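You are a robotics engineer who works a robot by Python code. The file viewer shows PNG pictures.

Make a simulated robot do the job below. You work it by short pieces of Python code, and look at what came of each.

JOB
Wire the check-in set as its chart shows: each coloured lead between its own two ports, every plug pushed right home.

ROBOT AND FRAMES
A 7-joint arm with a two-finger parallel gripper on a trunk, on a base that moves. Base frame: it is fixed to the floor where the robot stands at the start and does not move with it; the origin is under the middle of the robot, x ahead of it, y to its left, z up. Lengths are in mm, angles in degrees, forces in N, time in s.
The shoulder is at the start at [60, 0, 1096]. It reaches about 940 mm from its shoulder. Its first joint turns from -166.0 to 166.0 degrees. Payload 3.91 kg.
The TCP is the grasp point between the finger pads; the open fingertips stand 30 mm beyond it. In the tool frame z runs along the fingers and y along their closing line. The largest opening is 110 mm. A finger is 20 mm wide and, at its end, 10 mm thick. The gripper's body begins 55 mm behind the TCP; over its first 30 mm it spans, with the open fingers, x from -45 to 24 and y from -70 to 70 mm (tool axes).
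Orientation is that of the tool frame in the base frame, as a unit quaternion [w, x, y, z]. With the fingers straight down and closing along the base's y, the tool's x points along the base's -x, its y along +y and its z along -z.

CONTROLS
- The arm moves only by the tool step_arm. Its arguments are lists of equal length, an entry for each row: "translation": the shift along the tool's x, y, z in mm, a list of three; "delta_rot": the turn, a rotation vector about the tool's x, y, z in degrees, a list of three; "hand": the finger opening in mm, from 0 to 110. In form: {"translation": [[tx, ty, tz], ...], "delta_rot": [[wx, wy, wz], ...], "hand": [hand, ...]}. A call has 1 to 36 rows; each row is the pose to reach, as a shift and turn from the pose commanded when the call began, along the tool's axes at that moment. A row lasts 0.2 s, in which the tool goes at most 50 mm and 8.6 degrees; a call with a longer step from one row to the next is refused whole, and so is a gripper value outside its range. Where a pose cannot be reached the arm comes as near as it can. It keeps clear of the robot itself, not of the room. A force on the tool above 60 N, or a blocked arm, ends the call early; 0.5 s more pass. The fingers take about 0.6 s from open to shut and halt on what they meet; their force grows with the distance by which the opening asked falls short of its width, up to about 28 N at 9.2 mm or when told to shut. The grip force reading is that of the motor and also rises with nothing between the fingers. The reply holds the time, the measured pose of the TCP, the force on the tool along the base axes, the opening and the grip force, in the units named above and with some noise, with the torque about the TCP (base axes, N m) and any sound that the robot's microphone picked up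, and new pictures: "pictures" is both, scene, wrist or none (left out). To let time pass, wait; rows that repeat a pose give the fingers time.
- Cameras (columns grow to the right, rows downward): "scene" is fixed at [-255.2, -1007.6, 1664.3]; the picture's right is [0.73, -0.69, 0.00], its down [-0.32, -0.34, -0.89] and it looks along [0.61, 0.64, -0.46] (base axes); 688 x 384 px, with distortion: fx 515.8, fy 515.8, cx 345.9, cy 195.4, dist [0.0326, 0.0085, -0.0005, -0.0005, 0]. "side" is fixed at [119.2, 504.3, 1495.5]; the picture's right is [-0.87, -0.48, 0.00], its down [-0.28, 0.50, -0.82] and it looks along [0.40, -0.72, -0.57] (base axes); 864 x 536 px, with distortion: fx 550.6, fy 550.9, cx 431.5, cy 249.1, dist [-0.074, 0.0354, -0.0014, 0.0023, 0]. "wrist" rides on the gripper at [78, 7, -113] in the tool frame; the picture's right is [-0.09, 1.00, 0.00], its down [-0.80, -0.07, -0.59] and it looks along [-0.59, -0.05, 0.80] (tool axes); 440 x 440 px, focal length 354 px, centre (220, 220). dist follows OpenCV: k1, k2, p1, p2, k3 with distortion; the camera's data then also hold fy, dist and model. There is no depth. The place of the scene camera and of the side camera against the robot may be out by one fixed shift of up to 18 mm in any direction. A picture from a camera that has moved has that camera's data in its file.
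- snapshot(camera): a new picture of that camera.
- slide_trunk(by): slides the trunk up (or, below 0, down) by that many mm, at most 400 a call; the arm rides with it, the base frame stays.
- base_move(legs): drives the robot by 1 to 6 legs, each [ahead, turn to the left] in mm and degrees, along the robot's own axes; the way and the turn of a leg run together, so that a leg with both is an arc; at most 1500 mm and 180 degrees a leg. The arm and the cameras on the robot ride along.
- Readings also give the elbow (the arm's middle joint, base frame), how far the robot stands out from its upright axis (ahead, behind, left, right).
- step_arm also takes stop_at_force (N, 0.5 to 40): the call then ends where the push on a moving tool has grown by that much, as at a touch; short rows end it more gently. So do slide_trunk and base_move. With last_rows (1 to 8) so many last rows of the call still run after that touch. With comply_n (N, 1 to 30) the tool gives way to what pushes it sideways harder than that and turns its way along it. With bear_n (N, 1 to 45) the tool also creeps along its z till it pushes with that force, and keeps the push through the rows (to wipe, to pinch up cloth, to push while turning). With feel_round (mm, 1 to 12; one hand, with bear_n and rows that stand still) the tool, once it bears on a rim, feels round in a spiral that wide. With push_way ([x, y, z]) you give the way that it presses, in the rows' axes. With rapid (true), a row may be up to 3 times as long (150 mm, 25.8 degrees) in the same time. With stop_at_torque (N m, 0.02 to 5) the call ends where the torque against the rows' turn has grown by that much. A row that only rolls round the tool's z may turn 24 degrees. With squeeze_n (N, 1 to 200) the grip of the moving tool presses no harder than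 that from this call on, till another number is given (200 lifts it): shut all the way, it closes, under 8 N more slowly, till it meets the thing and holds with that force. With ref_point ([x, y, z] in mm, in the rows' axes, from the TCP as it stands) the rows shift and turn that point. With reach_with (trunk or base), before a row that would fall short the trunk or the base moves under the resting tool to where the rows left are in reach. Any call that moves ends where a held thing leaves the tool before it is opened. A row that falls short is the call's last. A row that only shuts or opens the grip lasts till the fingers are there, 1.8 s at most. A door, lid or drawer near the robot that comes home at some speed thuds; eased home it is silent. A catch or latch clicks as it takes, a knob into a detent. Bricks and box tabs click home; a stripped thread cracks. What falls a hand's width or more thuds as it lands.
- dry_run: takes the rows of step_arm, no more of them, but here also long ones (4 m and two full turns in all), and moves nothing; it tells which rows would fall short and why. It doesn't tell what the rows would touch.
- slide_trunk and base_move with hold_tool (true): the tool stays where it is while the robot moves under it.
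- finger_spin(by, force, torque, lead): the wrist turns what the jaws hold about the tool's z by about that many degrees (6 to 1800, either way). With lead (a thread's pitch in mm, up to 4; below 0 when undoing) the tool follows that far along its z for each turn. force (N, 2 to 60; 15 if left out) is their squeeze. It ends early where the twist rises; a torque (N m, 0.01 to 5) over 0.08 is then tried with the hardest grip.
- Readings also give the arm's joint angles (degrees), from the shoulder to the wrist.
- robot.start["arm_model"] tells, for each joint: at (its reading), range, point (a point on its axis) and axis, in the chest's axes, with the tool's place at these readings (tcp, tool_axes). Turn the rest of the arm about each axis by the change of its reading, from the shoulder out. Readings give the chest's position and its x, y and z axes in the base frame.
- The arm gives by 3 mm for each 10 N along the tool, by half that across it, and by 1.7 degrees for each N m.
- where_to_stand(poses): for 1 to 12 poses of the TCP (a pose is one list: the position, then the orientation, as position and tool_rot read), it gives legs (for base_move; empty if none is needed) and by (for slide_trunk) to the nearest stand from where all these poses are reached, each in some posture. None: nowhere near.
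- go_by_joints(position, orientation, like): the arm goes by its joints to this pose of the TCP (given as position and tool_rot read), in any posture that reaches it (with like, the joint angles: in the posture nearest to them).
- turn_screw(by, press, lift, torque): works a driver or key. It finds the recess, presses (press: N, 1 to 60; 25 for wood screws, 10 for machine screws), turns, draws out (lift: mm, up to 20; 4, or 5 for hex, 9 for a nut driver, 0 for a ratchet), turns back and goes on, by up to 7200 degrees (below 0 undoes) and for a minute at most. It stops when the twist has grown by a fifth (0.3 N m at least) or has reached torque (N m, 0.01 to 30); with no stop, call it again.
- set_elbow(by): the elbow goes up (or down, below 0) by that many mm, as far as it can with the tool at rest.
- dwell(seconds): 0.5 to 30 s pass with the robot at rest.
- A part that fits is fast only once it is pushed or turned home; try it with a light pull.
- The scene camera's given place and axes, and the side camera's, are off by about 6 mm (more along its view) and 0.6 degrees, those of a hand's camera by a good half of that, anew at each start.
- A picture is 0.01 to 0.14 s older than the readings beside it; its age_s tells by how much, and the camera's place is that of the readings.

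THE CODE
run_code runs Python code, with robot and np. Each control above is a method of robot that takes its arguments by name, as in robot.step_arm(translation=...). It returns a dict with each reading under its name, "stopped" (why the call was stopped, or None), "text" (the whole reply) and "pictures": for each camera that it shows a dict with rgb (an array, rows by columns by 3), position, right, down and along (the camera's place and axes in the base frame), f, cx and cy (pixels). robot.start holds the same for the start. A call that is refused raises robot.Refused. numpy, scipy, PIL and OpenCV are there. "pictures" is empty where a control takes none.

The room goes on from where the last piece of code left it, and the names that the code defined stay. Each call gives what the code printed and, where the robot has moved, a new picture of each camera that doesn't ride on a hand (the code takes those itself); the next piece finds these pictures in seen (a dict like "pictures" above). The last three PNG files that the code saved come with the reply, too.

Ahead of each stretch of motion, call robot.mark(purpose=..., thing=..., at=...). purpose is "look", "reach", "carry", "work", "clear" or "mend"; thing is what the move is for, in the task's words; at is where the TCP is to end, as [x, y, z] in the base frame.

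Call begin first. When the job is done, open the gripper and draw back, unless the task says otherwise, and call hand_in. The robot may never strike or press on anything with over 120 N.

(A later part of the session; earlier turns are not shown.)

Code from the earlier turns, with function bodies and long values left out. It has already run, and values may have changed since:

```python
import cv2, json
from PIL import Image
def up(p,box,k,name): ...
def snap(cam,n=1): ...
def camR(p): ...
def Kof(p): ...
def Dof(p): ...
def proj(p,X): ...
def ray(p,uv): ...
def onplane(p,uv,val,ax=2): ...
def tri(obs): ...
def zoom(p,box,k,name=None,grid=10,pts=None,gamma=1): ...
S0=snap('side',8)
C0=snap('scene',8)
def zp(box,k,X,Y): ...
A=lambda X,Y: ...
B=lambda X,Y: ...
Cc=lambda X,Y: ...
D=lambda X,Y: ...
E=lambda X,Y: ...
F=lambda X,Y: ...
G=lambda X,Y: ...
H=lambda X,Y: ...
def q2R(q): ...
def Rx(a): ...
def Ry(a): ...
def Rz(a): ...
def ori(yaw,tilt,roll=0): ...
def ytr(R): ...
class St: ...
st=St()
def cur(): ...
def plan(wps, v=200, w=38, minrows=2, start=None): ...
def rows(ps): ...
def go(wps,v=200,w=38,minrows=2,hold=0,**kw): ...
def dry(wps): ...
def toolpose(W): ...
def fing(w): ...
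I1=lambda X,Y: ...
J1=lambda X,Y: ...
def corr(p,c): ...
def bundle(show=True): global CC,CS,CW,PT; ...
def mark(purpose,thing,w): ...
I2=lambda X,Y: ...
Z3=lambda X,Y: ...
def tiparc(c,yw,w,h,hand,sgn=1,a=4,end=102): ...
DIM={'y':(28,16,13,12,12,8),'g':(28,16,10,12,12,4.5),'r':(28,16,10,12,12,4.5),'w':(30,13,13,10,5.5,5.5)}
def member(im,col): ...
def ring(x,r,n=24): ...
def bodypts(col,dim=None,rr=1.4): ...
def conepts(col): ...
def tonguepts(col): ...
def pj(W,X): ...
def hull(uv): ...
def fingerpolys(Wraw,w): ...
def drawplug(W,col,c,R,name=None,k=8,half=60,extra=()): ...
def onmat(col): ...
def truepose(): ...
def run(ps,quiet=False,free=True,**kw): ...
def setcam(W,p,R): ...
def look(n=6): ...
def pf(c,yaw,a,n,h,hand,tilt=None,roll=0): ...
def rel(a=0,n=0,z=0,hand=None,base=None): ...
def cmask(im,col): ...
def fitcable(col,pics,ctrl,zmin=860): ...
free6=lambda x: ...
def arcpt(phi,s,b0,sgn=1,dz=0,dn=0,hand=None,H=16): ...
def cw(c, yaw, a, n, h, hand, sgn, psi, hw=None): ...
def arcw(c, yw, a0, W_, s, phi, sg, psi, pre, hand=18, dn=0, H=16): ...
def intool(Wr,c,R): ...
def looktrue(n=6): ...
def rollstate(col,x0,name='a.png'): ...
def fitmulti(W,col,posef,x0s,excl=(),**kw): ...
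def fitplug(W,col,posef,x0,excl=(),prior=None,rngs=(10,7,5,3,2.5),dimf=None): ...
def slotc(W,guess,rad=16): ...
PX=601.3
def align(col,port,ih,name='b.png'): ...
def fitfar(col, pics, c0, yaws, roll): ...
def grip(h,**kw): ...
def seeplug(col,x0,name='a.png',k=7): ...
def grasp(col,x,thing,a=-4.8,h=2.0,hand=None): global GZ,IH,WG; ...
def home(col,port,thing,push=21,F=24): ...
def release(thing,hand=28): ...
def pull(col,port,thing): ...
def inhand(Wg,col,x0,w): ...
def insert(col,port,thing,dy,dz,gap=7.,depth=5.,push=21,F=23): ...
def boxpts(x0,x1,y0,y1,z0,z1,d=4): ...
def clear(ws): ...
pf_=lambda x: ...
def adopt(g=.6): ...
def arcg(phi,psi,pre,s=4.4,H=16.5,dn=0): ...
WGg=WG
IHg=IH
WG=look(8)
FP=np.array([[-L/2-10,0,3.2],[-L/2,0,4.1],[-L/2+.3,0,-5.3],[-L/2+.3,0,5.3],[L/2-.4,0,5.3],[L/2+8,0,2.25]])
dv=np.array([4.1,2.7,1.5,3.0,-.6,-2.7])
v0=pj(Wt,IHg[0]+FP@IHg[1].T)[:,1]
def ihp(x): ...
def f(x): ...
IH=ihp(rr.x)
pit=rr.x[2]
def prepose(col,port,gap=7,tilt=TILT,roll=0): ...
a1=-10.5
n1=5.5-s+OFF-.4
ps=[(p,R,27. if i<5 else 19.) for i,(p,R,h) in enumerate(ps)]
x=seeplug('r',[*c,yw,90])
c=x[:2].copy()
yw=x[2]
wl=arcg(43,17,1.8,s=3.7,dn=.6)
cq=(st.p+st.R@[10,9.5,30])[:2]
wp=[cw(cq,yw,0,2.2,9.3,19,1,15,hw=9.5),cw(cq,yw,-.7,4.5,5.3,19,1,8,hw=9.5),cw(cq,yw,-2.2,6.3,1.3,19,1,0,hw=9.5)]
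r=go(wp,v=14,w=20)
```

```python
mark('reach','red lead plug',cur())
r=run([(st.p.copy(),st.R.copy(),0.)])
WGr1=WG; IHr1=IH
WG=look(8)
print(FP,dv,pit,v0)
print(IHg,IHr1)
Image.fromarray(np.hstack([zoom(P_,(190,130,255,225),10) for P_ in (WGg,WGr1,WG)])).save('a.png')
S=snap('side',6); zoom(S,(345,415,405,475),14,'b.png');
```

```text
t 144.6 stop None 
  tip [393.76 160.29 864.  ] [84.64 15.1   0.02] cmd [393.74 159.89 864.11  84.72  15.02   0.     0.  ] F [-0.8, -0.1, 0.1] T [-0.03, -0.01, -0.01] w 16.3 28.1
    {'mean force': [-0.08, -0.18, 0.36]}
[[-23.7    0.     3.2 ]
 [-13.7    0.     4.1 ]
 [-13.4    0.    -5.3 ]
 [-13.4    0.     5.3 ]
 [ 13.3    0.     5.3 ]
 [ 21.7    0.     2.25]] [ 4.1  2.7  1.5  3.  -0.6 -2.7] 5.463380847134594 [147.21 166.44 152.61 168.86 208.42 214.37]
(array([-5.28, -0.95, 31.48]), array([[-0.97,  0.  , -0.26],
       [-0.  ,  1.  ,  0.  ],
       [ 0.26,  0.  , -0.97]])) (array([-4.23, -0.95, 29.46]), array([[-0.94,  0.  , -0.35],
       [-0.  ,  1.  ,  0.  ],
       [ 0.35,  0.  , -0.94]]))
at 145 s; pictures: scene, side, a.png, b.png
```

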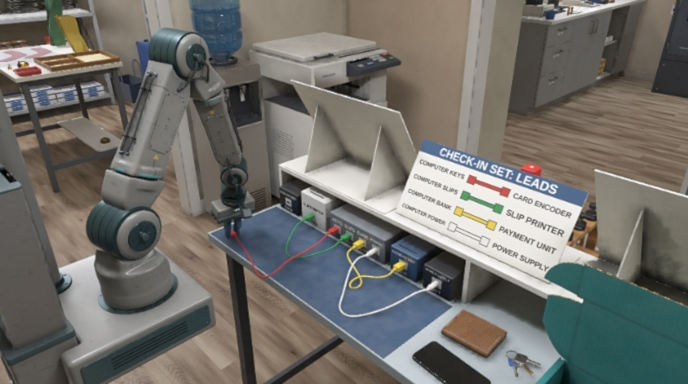

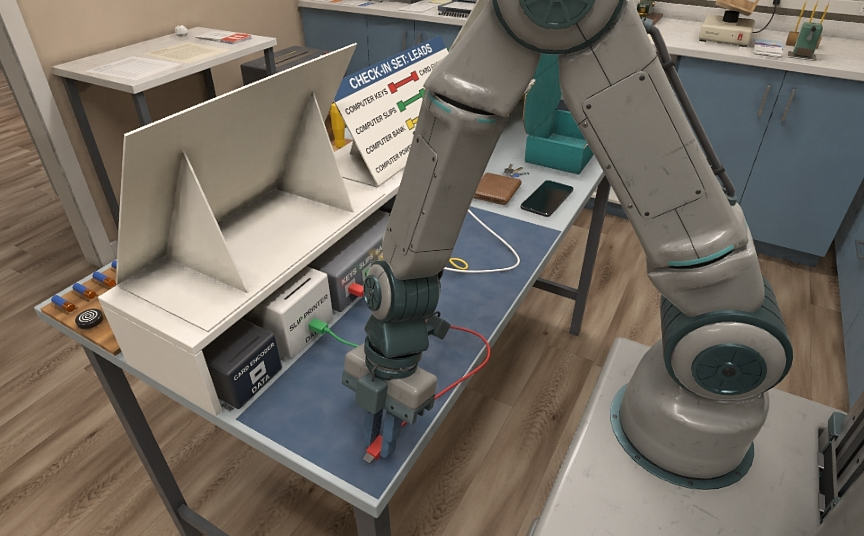

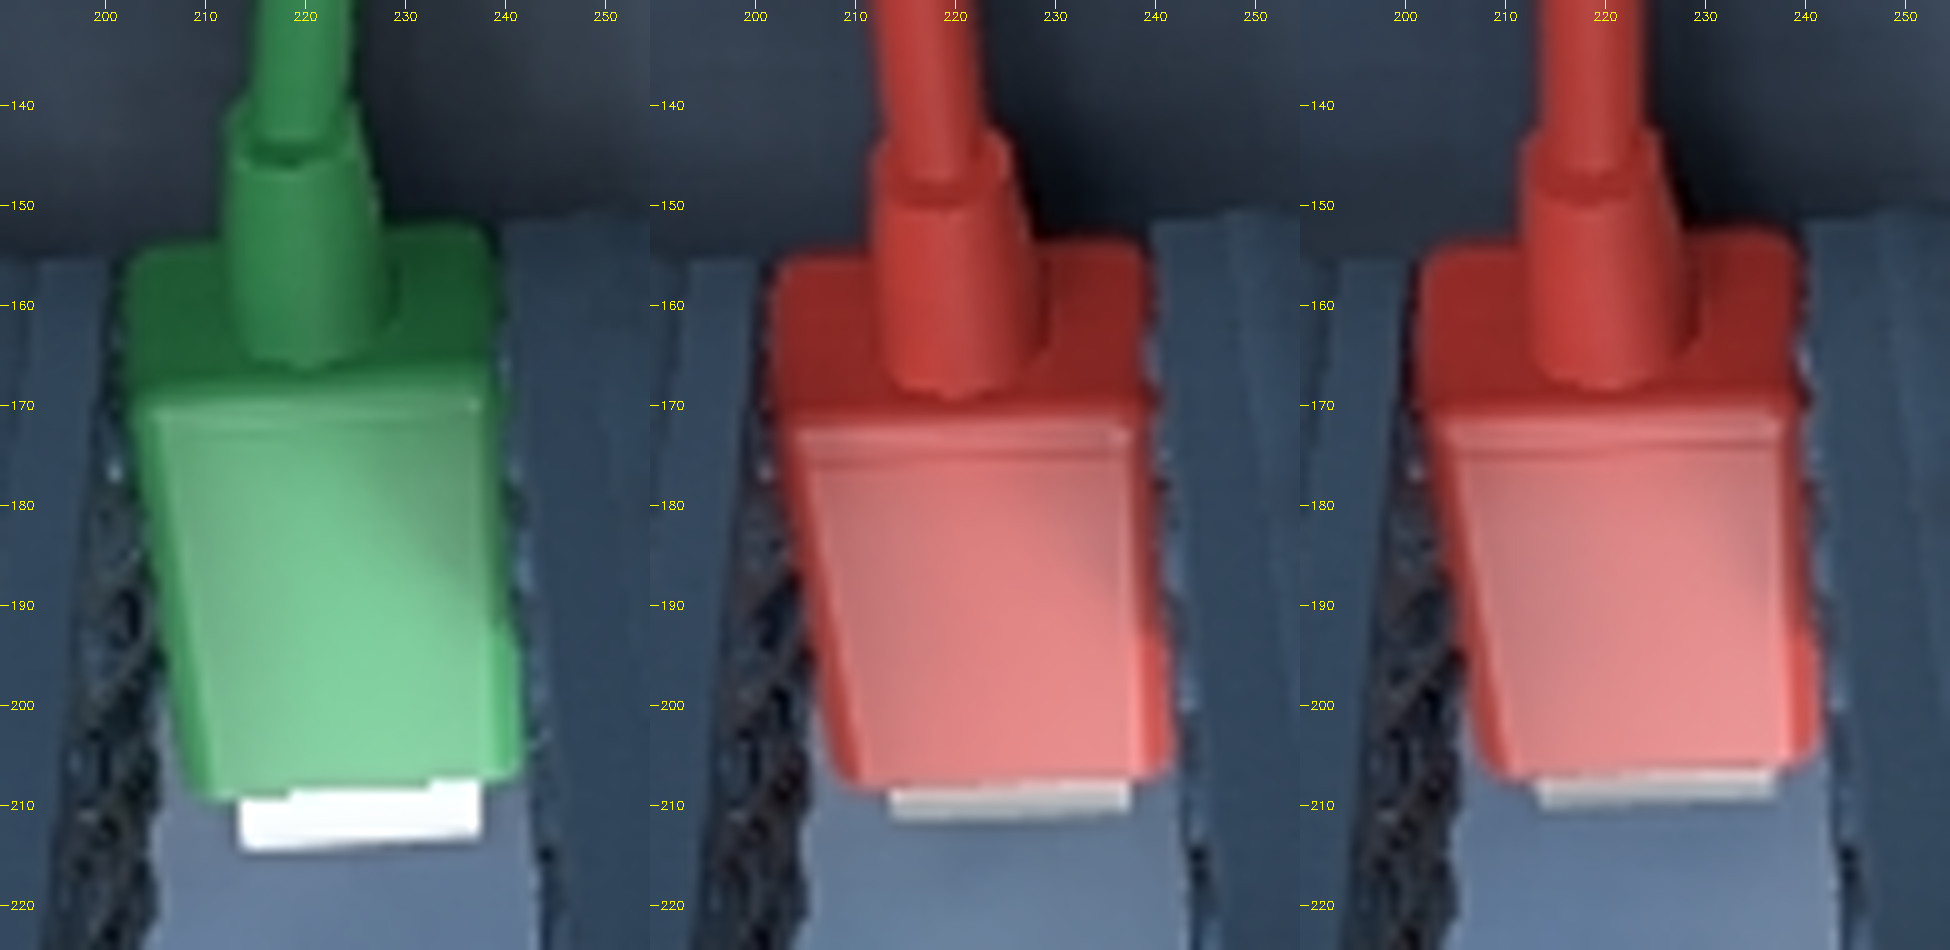

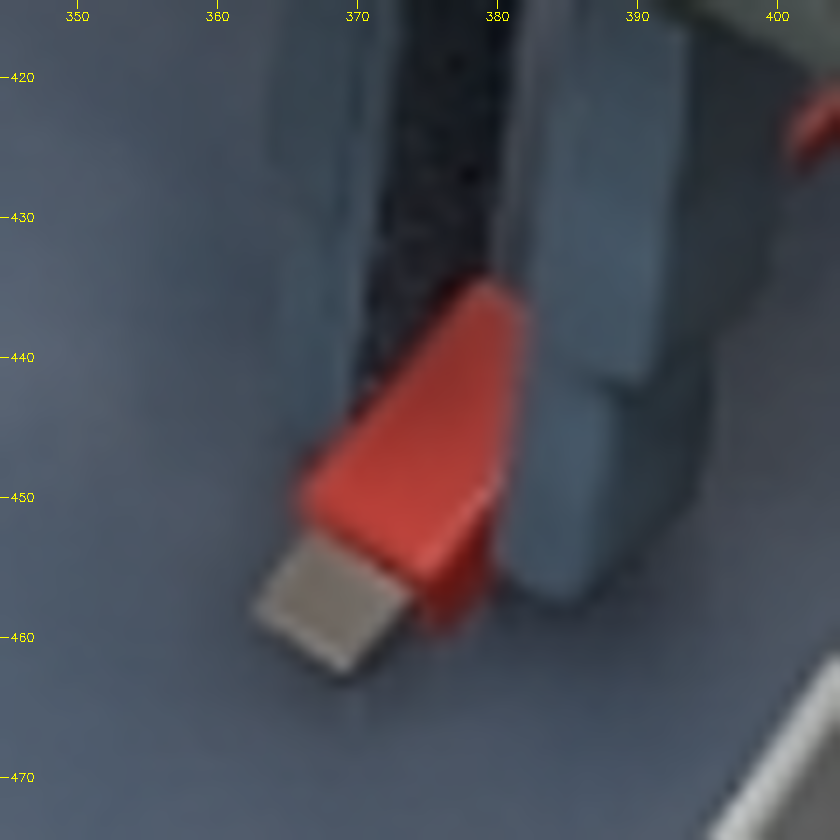

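```python
IH=(IHr1[0]+IHr1[1]@[-.65,0,0],IHr1[1]@Ry(.2))
w=prepose('r','enc',gap=7,tilt=20.6,roll=-.8)
b=cur(); wp=[[b[0]+6,b[1],882,82,15.5,0,0],[465,160,900,42,18,0,0],np.r_[w[:3]+[-18,0,1.5],2,20.6,-.8,0],w]
ps=plan(wp,v=110,w=34); print(len(ps),clear(ps),clear([rel(20,0,0,base=w)])); t_=robot.dry_run(**rows(ps))['text']; print(t_,w)
if 'every row' in t_ and min(clear(ps).values())>8:
    mark('carry','red lead plug to the card encoder',w)
    r=run(ps); print(r['joint angles']); adopt(.3); align('r','enc',IH)
```

```text
15 {'enc': 56.6, 'prn': 46.5, 'pc': 147.3, 'shelf': 35.3, 'wall': 50.0} {'enc': 49.1, 'prn': 31.6, 'pc': 143.2, 'shelf': 15.3, 'wall': 35.0}
every row is in reach [567.48 160.28 892.02   0.    20.6   -0.8    0.  ]
t 148.1 stop None 
  tip [566.52 161.52 890.78] [-0.24 20.63 -0.68] cmd [567.48 160.28 892.02  -0.    20.6   -0.8    0.  ] F [0.2, -0.4, -0.4] T [0.04, 0.0, 0.01] w 16.2 27.9
[-53.9, 41.1, -41.6, 115.5, 56.9, 20.2, -27.5]
tongue tip [593.74 160.02 893.28] port [601.3  159.36 894.08]
at 148 s; pictures: scene, side, b.png
```

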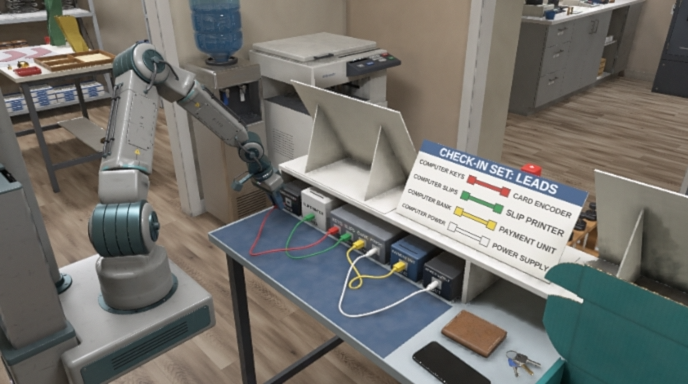

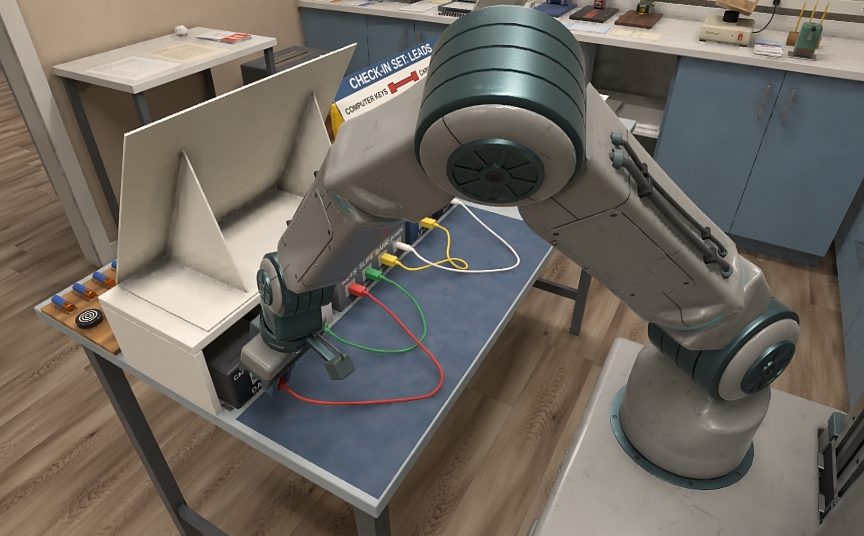

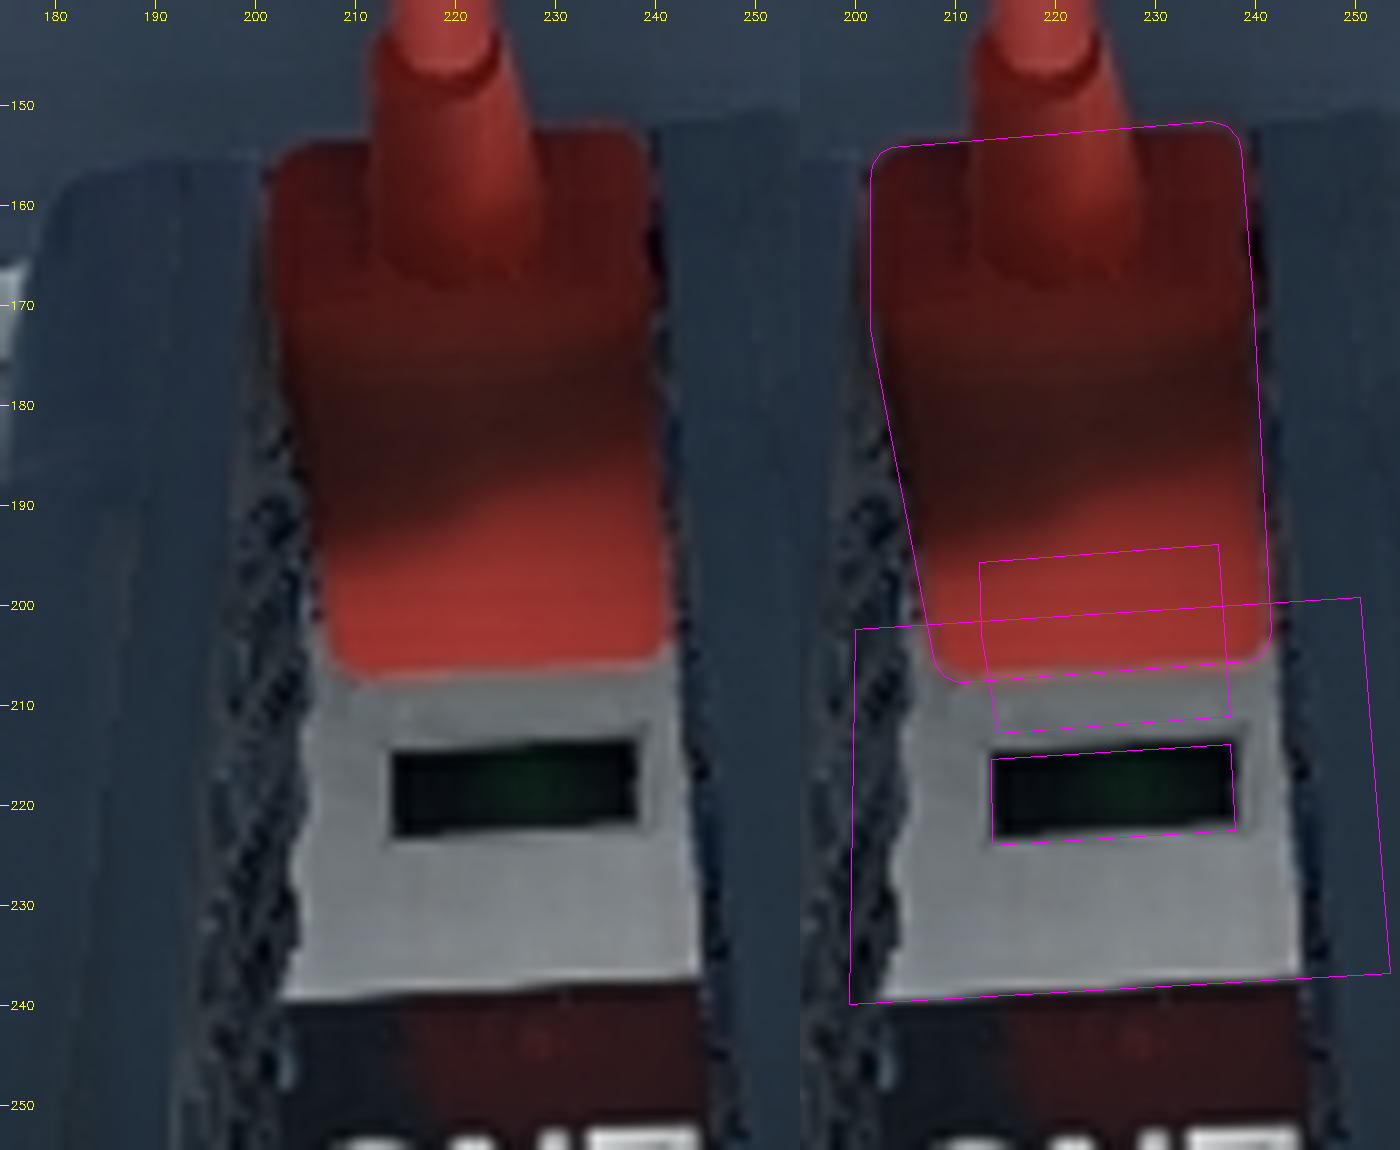

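```python
ok=insert('r','enc','red lead plug into the card encoder',-.5,.5,gap=8,push=19,F=22); print(ok)
```

```text
t 149.5 stop None 
  tip [578.49 159.96 892.32] [ 0.   20.28 -0.77] cmd [579.92 160.47 891.8   -0.1   20.61  -0.75   0.  ] F [-5.5, -0.1, 0.8] T [0.02, 0.11, -0.01] w 16.2 28.3
t 151.5 stop stopped in row 7: the force on the tool changed by as much as was asked; the commanded pose now lies on the row's line, as far along as the tool got 
  tip [584.67 160.24 892.65] [-0.01 19.66 -0.65] cmd [598.92 160.42 891.96  -0.1   20.61  -0.75   0.  ] F [-5.8, 2.4, 2.9] T [0.01, 0.07, 0.04] w 16.2 27.7
    {'heard': 'snap'}
tongue tip [611.96 159.21 894.81] port [601.3  159.36 894.08]
t 152.3 stop None 
  tip [585.07 159.59 892.19] [ 0.01 20.61 -0.61] cmd [580.14 160.19 892.83  -0.1   20.61  -0.75   0.  ] F [4.4, 2.4, -2.4] T [0.06, -0.02, 0.02] w 16.2 28.0
tongue tip [606.96 159.22 894.81] port [601.3  159.36 894.08]
True
at 152 s; pictures: scene, side, a.png, b.png
```

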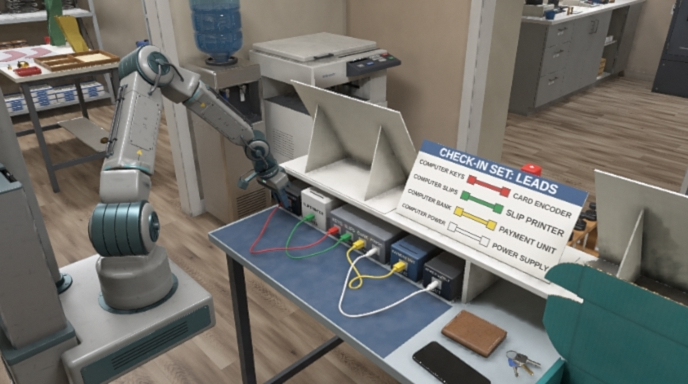

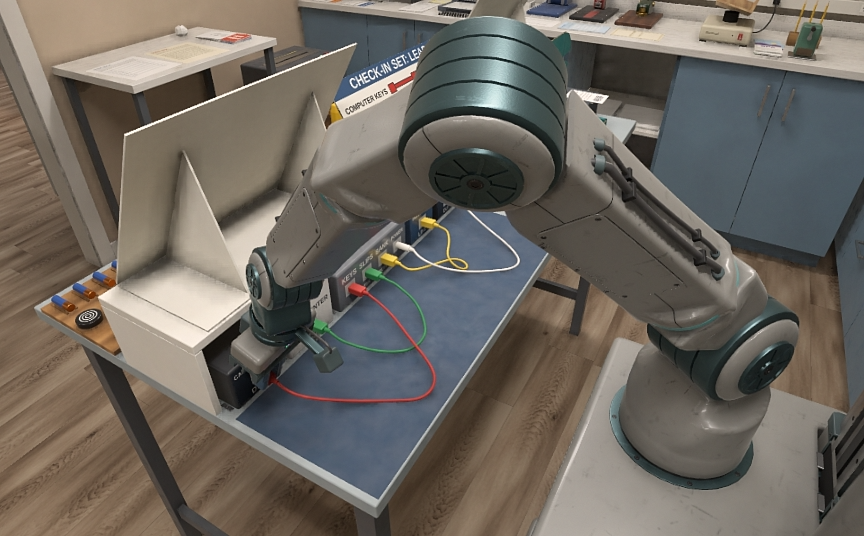

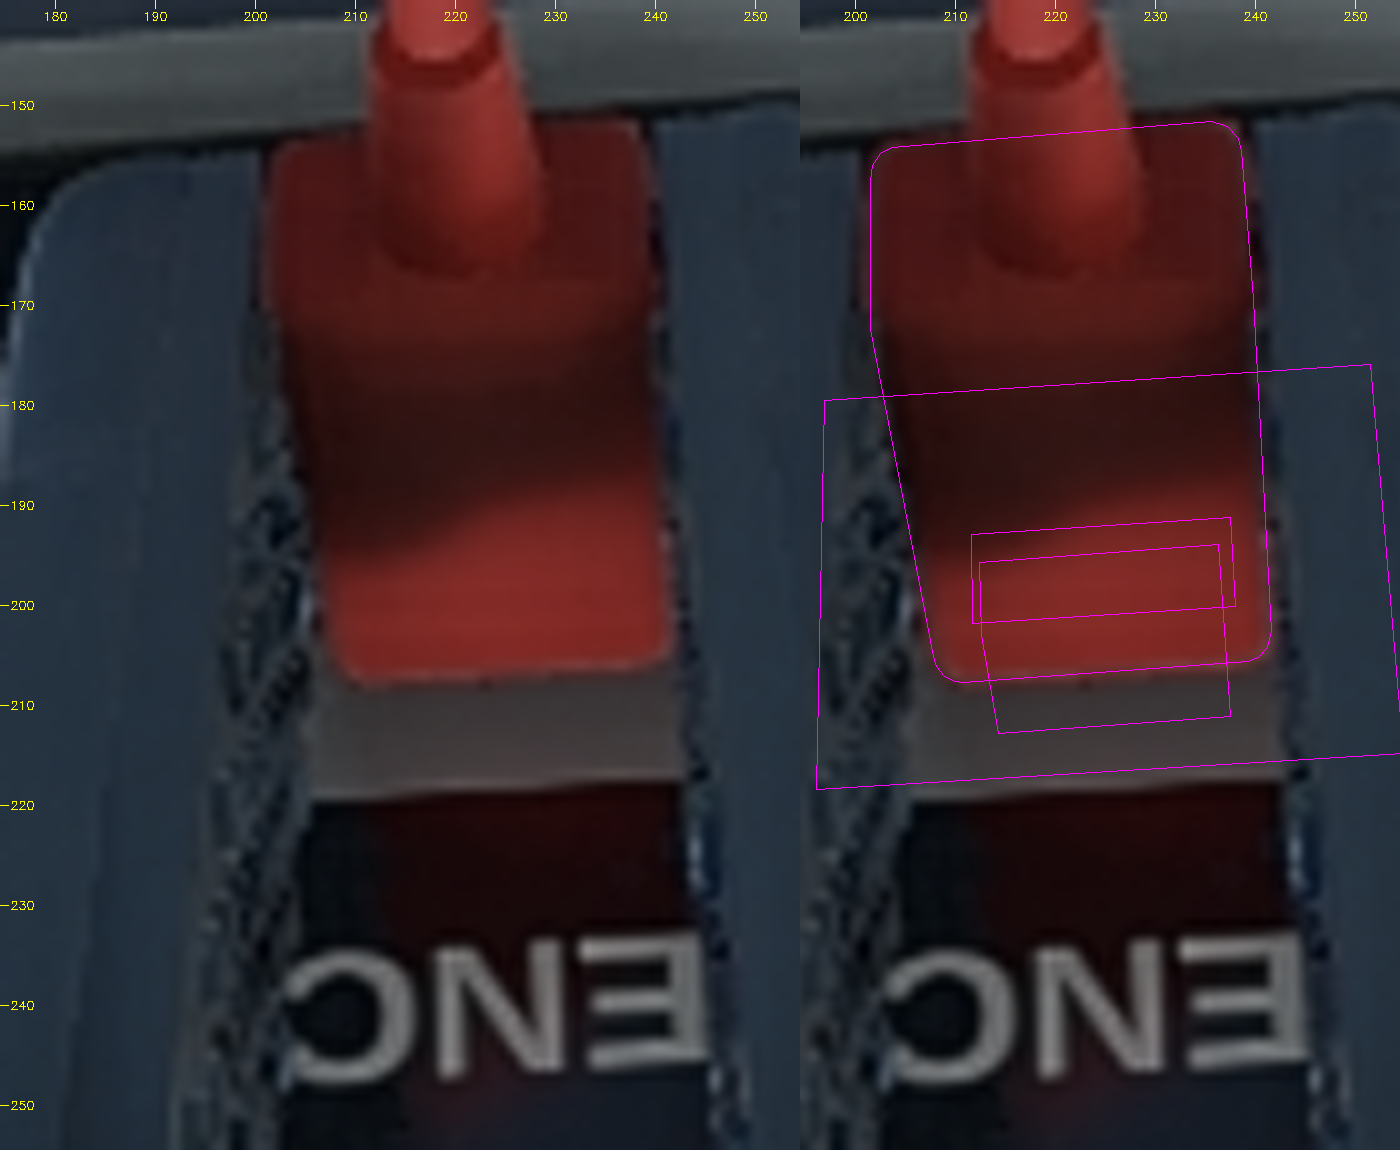

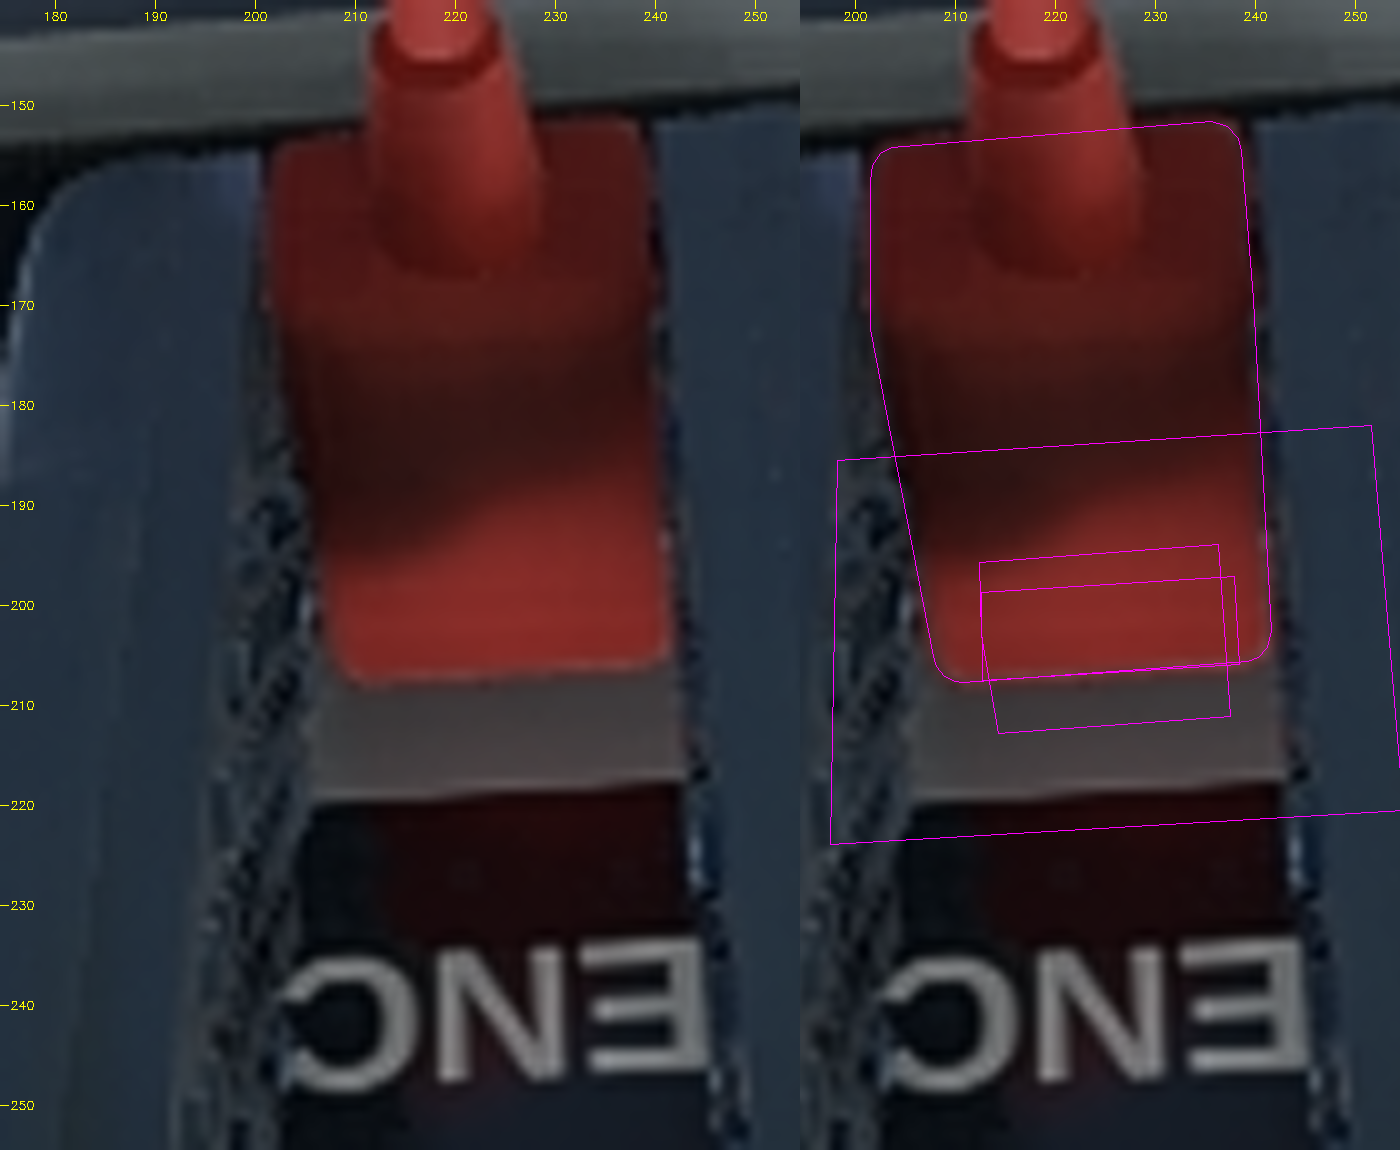

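```python
st.p=st.p+.3*(st.tp-st.p); s0=cur(); s0[6]=34
wp=[rel(-7,0,22,34),[535,150,965,0,20.6,-.5,34],[470,125,1040,0,20.6,0,34]]
ps=[(st.p.copy(),st.R.copy(),34.)]+plan(wp,v=130,start=s0)
t_=robot.dry_run(**rows(ps))['text']; print(len(ps),clear(ps),t_)
if 'every row' in t_ and min(clear(ps).values())>10:
    mark('clear','red lead plug',wp[-1]); r=run(ps)
S=snap('side',8); C=snap('scene',8); Wf=snap('wrist',6)
zoom(S,(200,160,560,430),5,'a.png',grid=0); zoom(C,(235,130,605,330),5,'b.png',grid=0); Image.fromarray(Wf['rgb'][::-1,::-1]).resize((1100,1100),Image.LANCZOS).save('c.png')
```

```text
10 {'enc': 52.2, 'prn': 35.8, 'pc': 144.0, 'shelf': 21.2, 'wall': 40.7} every row is in reach
t 155.7 stop None 
  tip [ 471.26  124.71 1039.78] [ 0.08 20.36 -0.11] cmd [ 470.   125.  1040.    -0.    20.6    0.    34. ] F [0.3, 0.4, -0.5] T [0.02, 0.01, -0.02] w 34.0 0.0
at 156 s; pictures: scene, side, a.png, b.png, c.png
```

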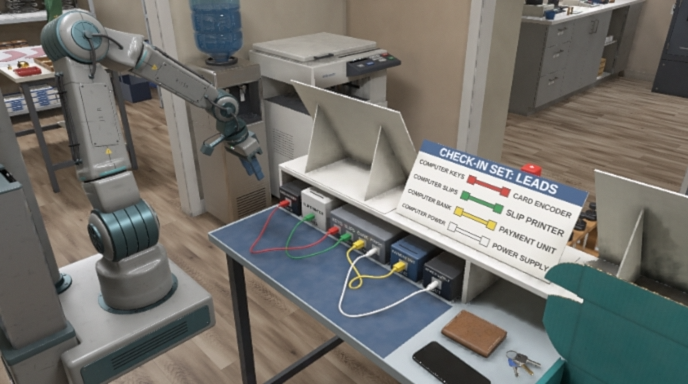

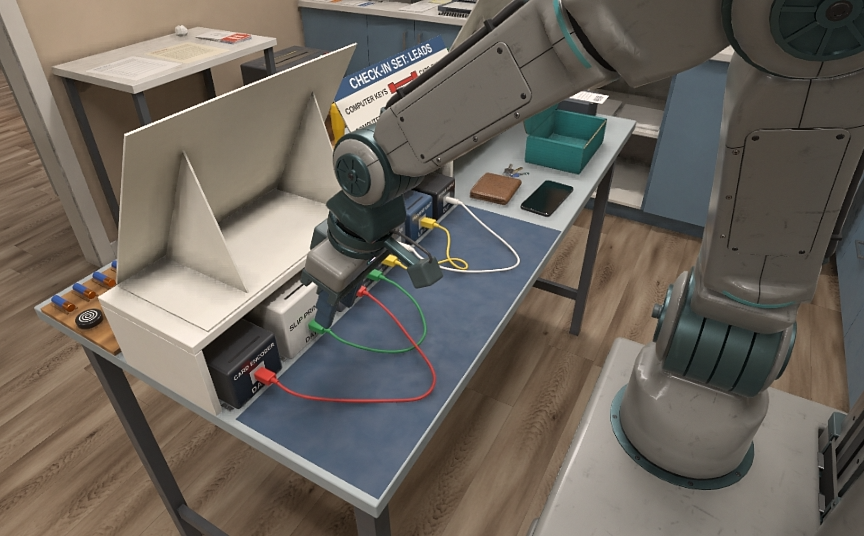

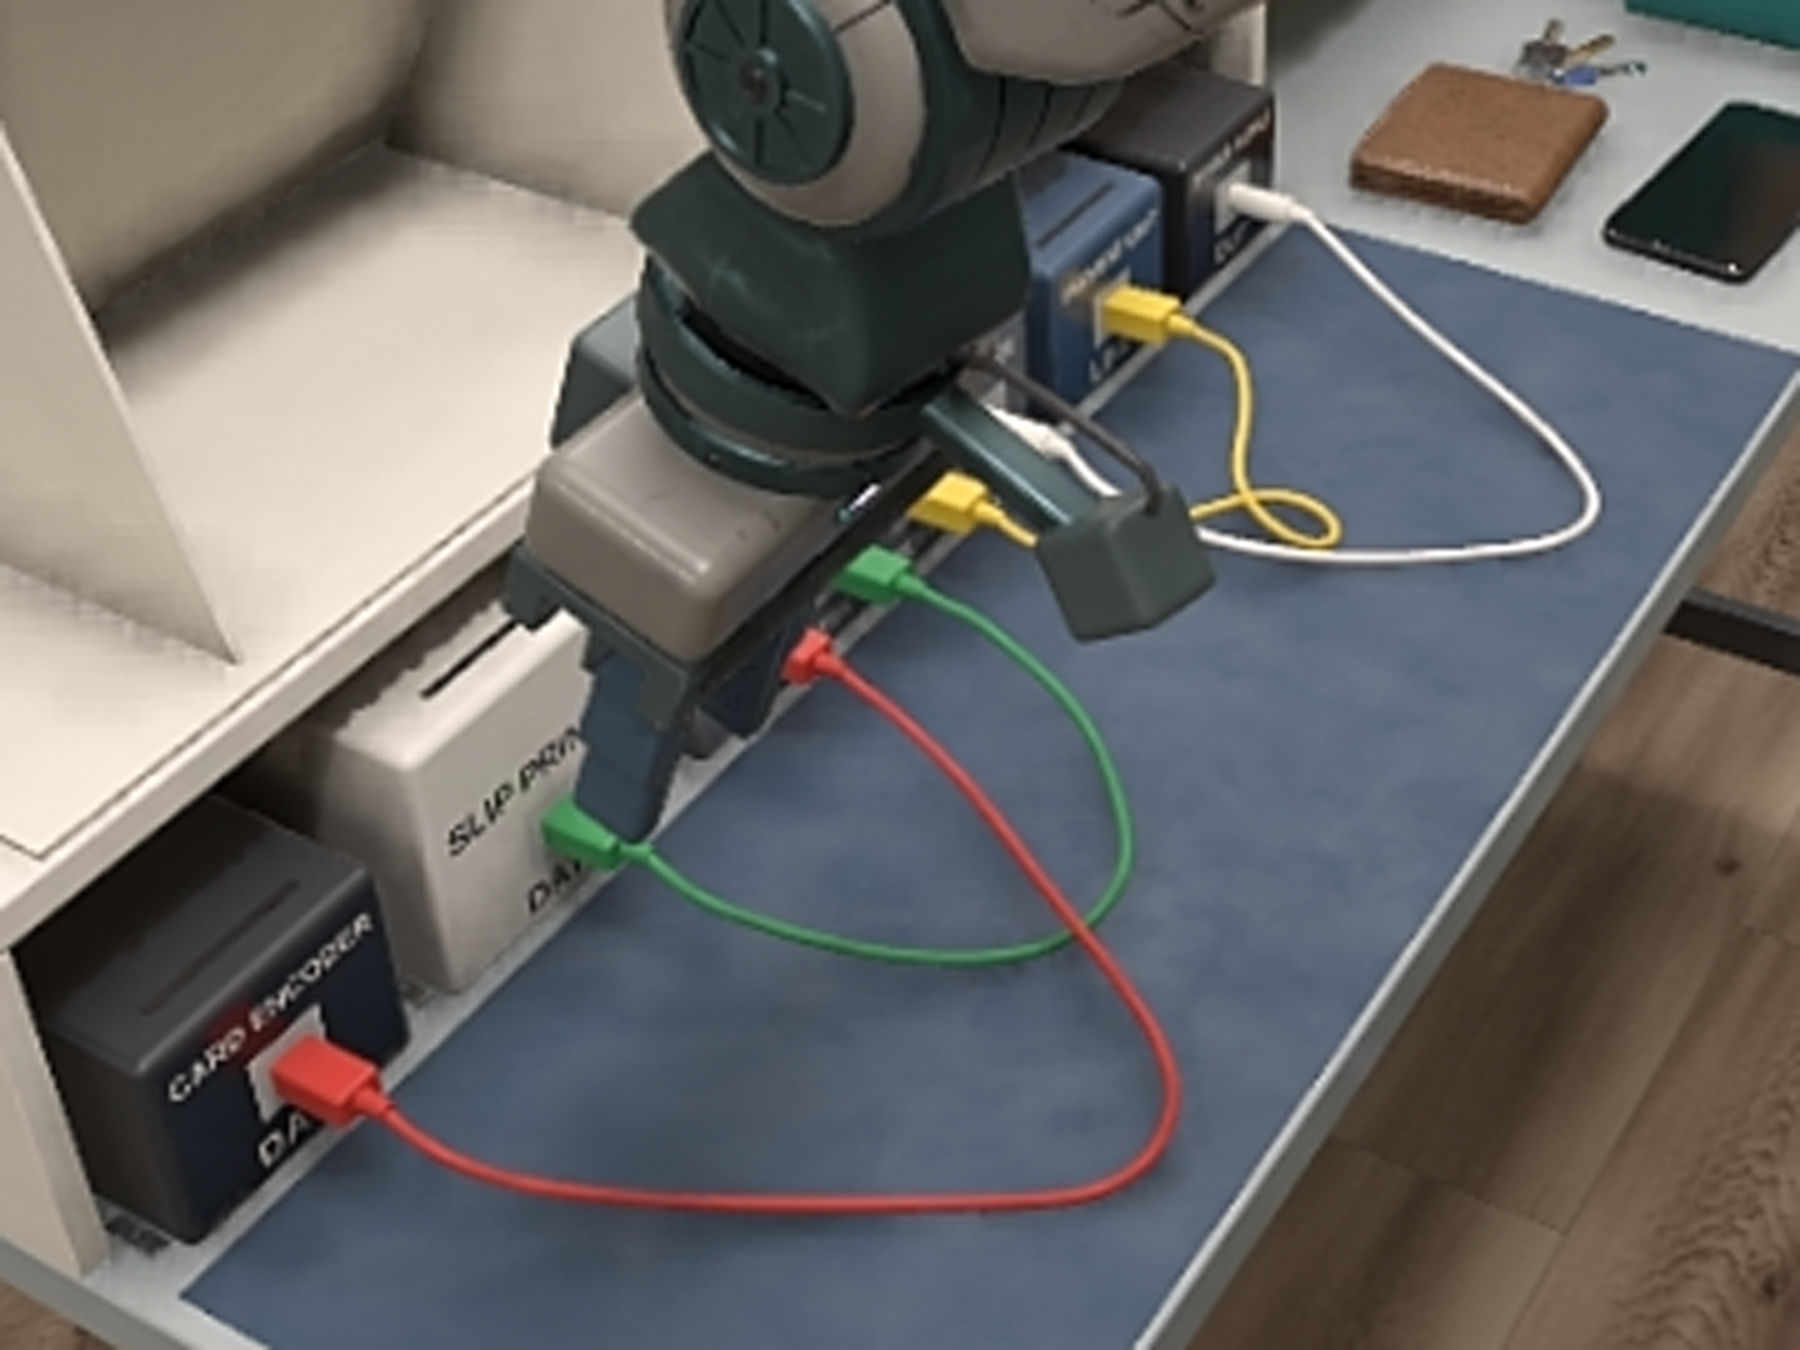

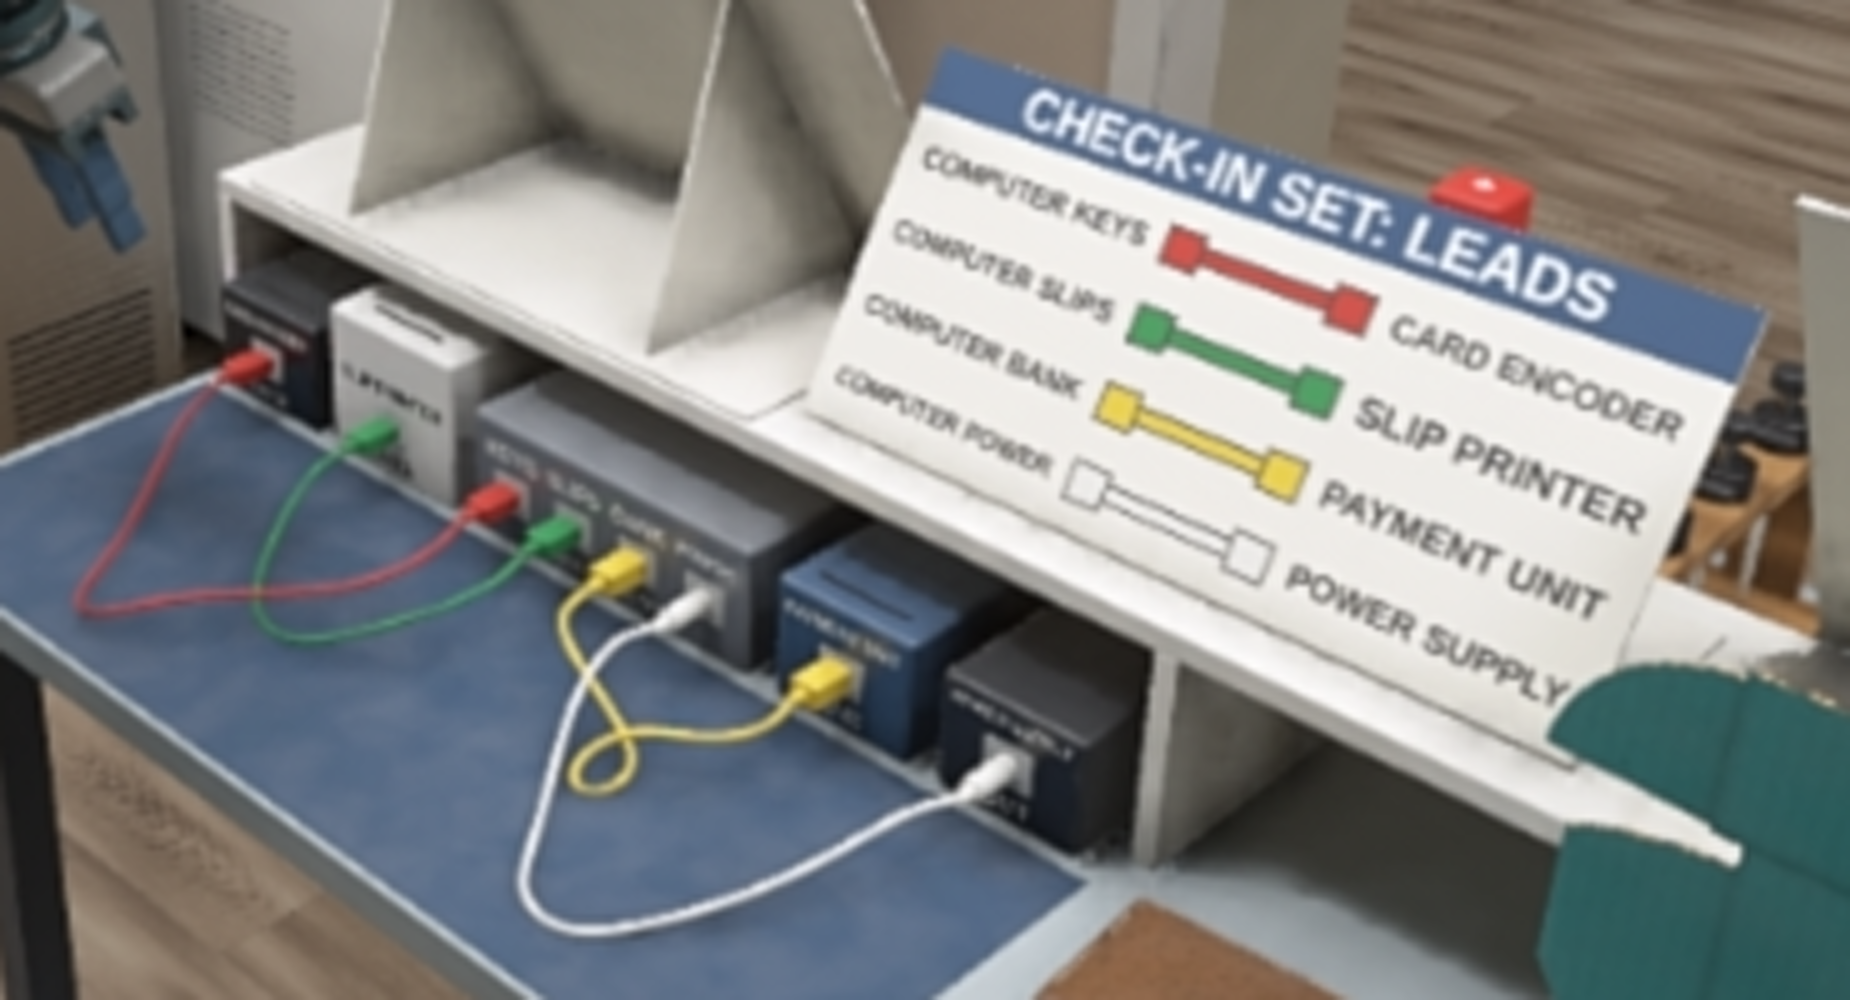

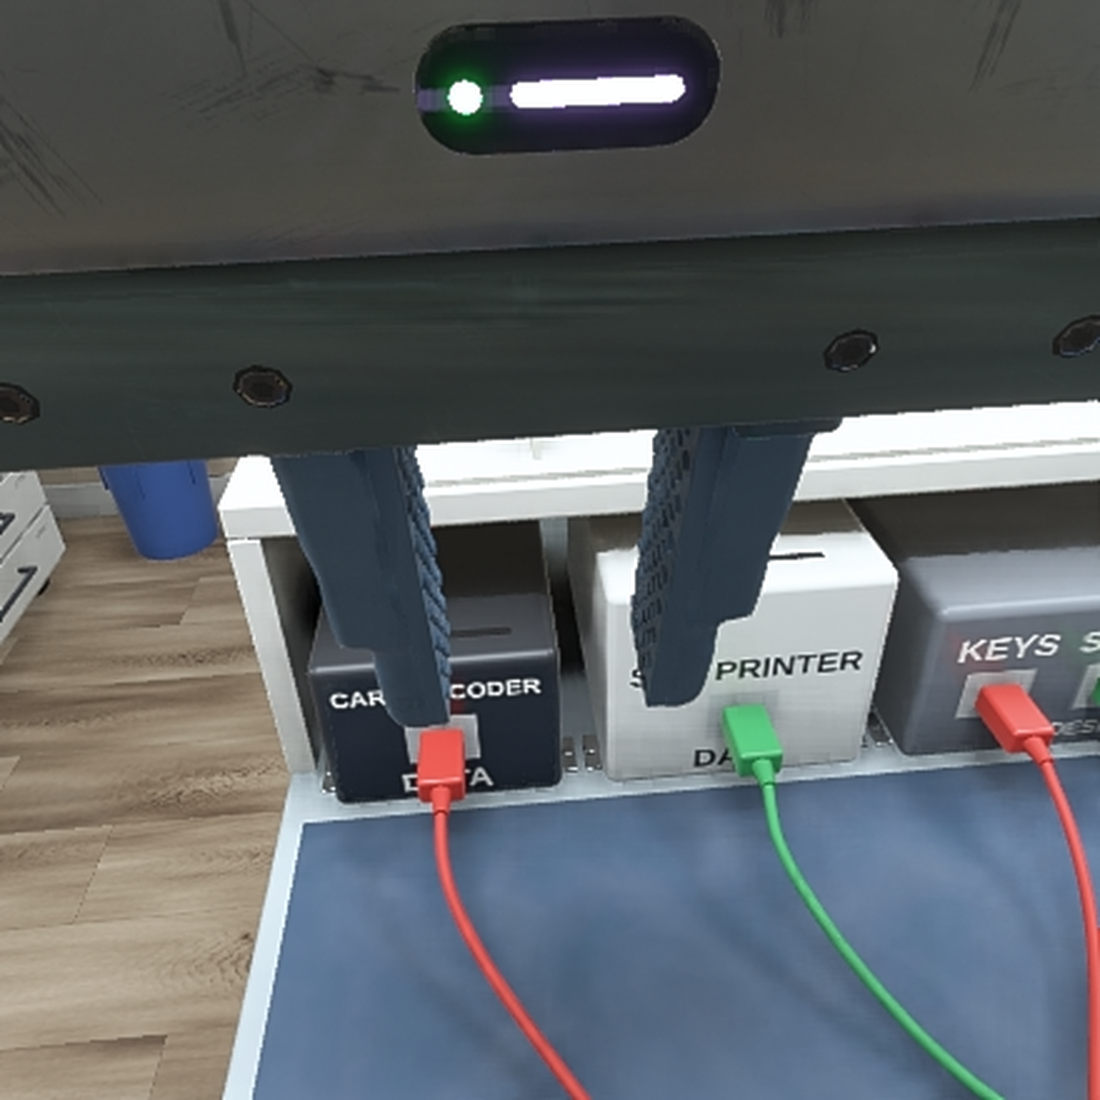

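```python
Sx=corr(S,CS); Cx=corr(C,CC); ims=[];ims2=[]
for col,port in [('r','enc'),('g','prn'),('r','keys'),('g','slips'),('y','bank'),('w','power'),('y','pay'),('w','psu')]:
    L=DIM[col][0]; posef=lambda x:(np.array([PX-L/2+x[0],PT[port][1]+x[1],894.]),np.eye(3))
    try: x,e,n=fitplug(Cx,col,posef,[0,0],(),rngs=(2.5,2,1.5)); print(port,x,round(e,2),n)
    except Exception as ex: print(port,'no fit')
    ims.append(drawplug(Cx,col,*posef([0,0]),k=9,half=13)); ims2.append(drawplug(Sx,col,*posef([0,0]),k=9,half=13))
Image.fromarray(np.vstack([np.hstack(ims),np.hstack(ims2)])).save('a.png')
Image.fromarray(np.vstack([np.hstack([S0['rgb'],S['rgb']]),cv2.resize(np.hstack([C0['rgb'],C['rgb']]),(1728,482))])).save('b.png')
```

```text
enc [-2.73  2.14] 0.26 15
prn [-3.45  2.35] 0.33 15
keys [-1.15  2.4 ] 0.25 16
slips [-1.34  2.4 ] 0.28 17
bank [-1.35  0.57] 0.31 18
power [-5.87  0.67] 0.15 13
pay [0.84 2.11] 0.23 19
psu [1.29 0.71] 0.28 16
at 156 s; pictures: a.png, b.png
```

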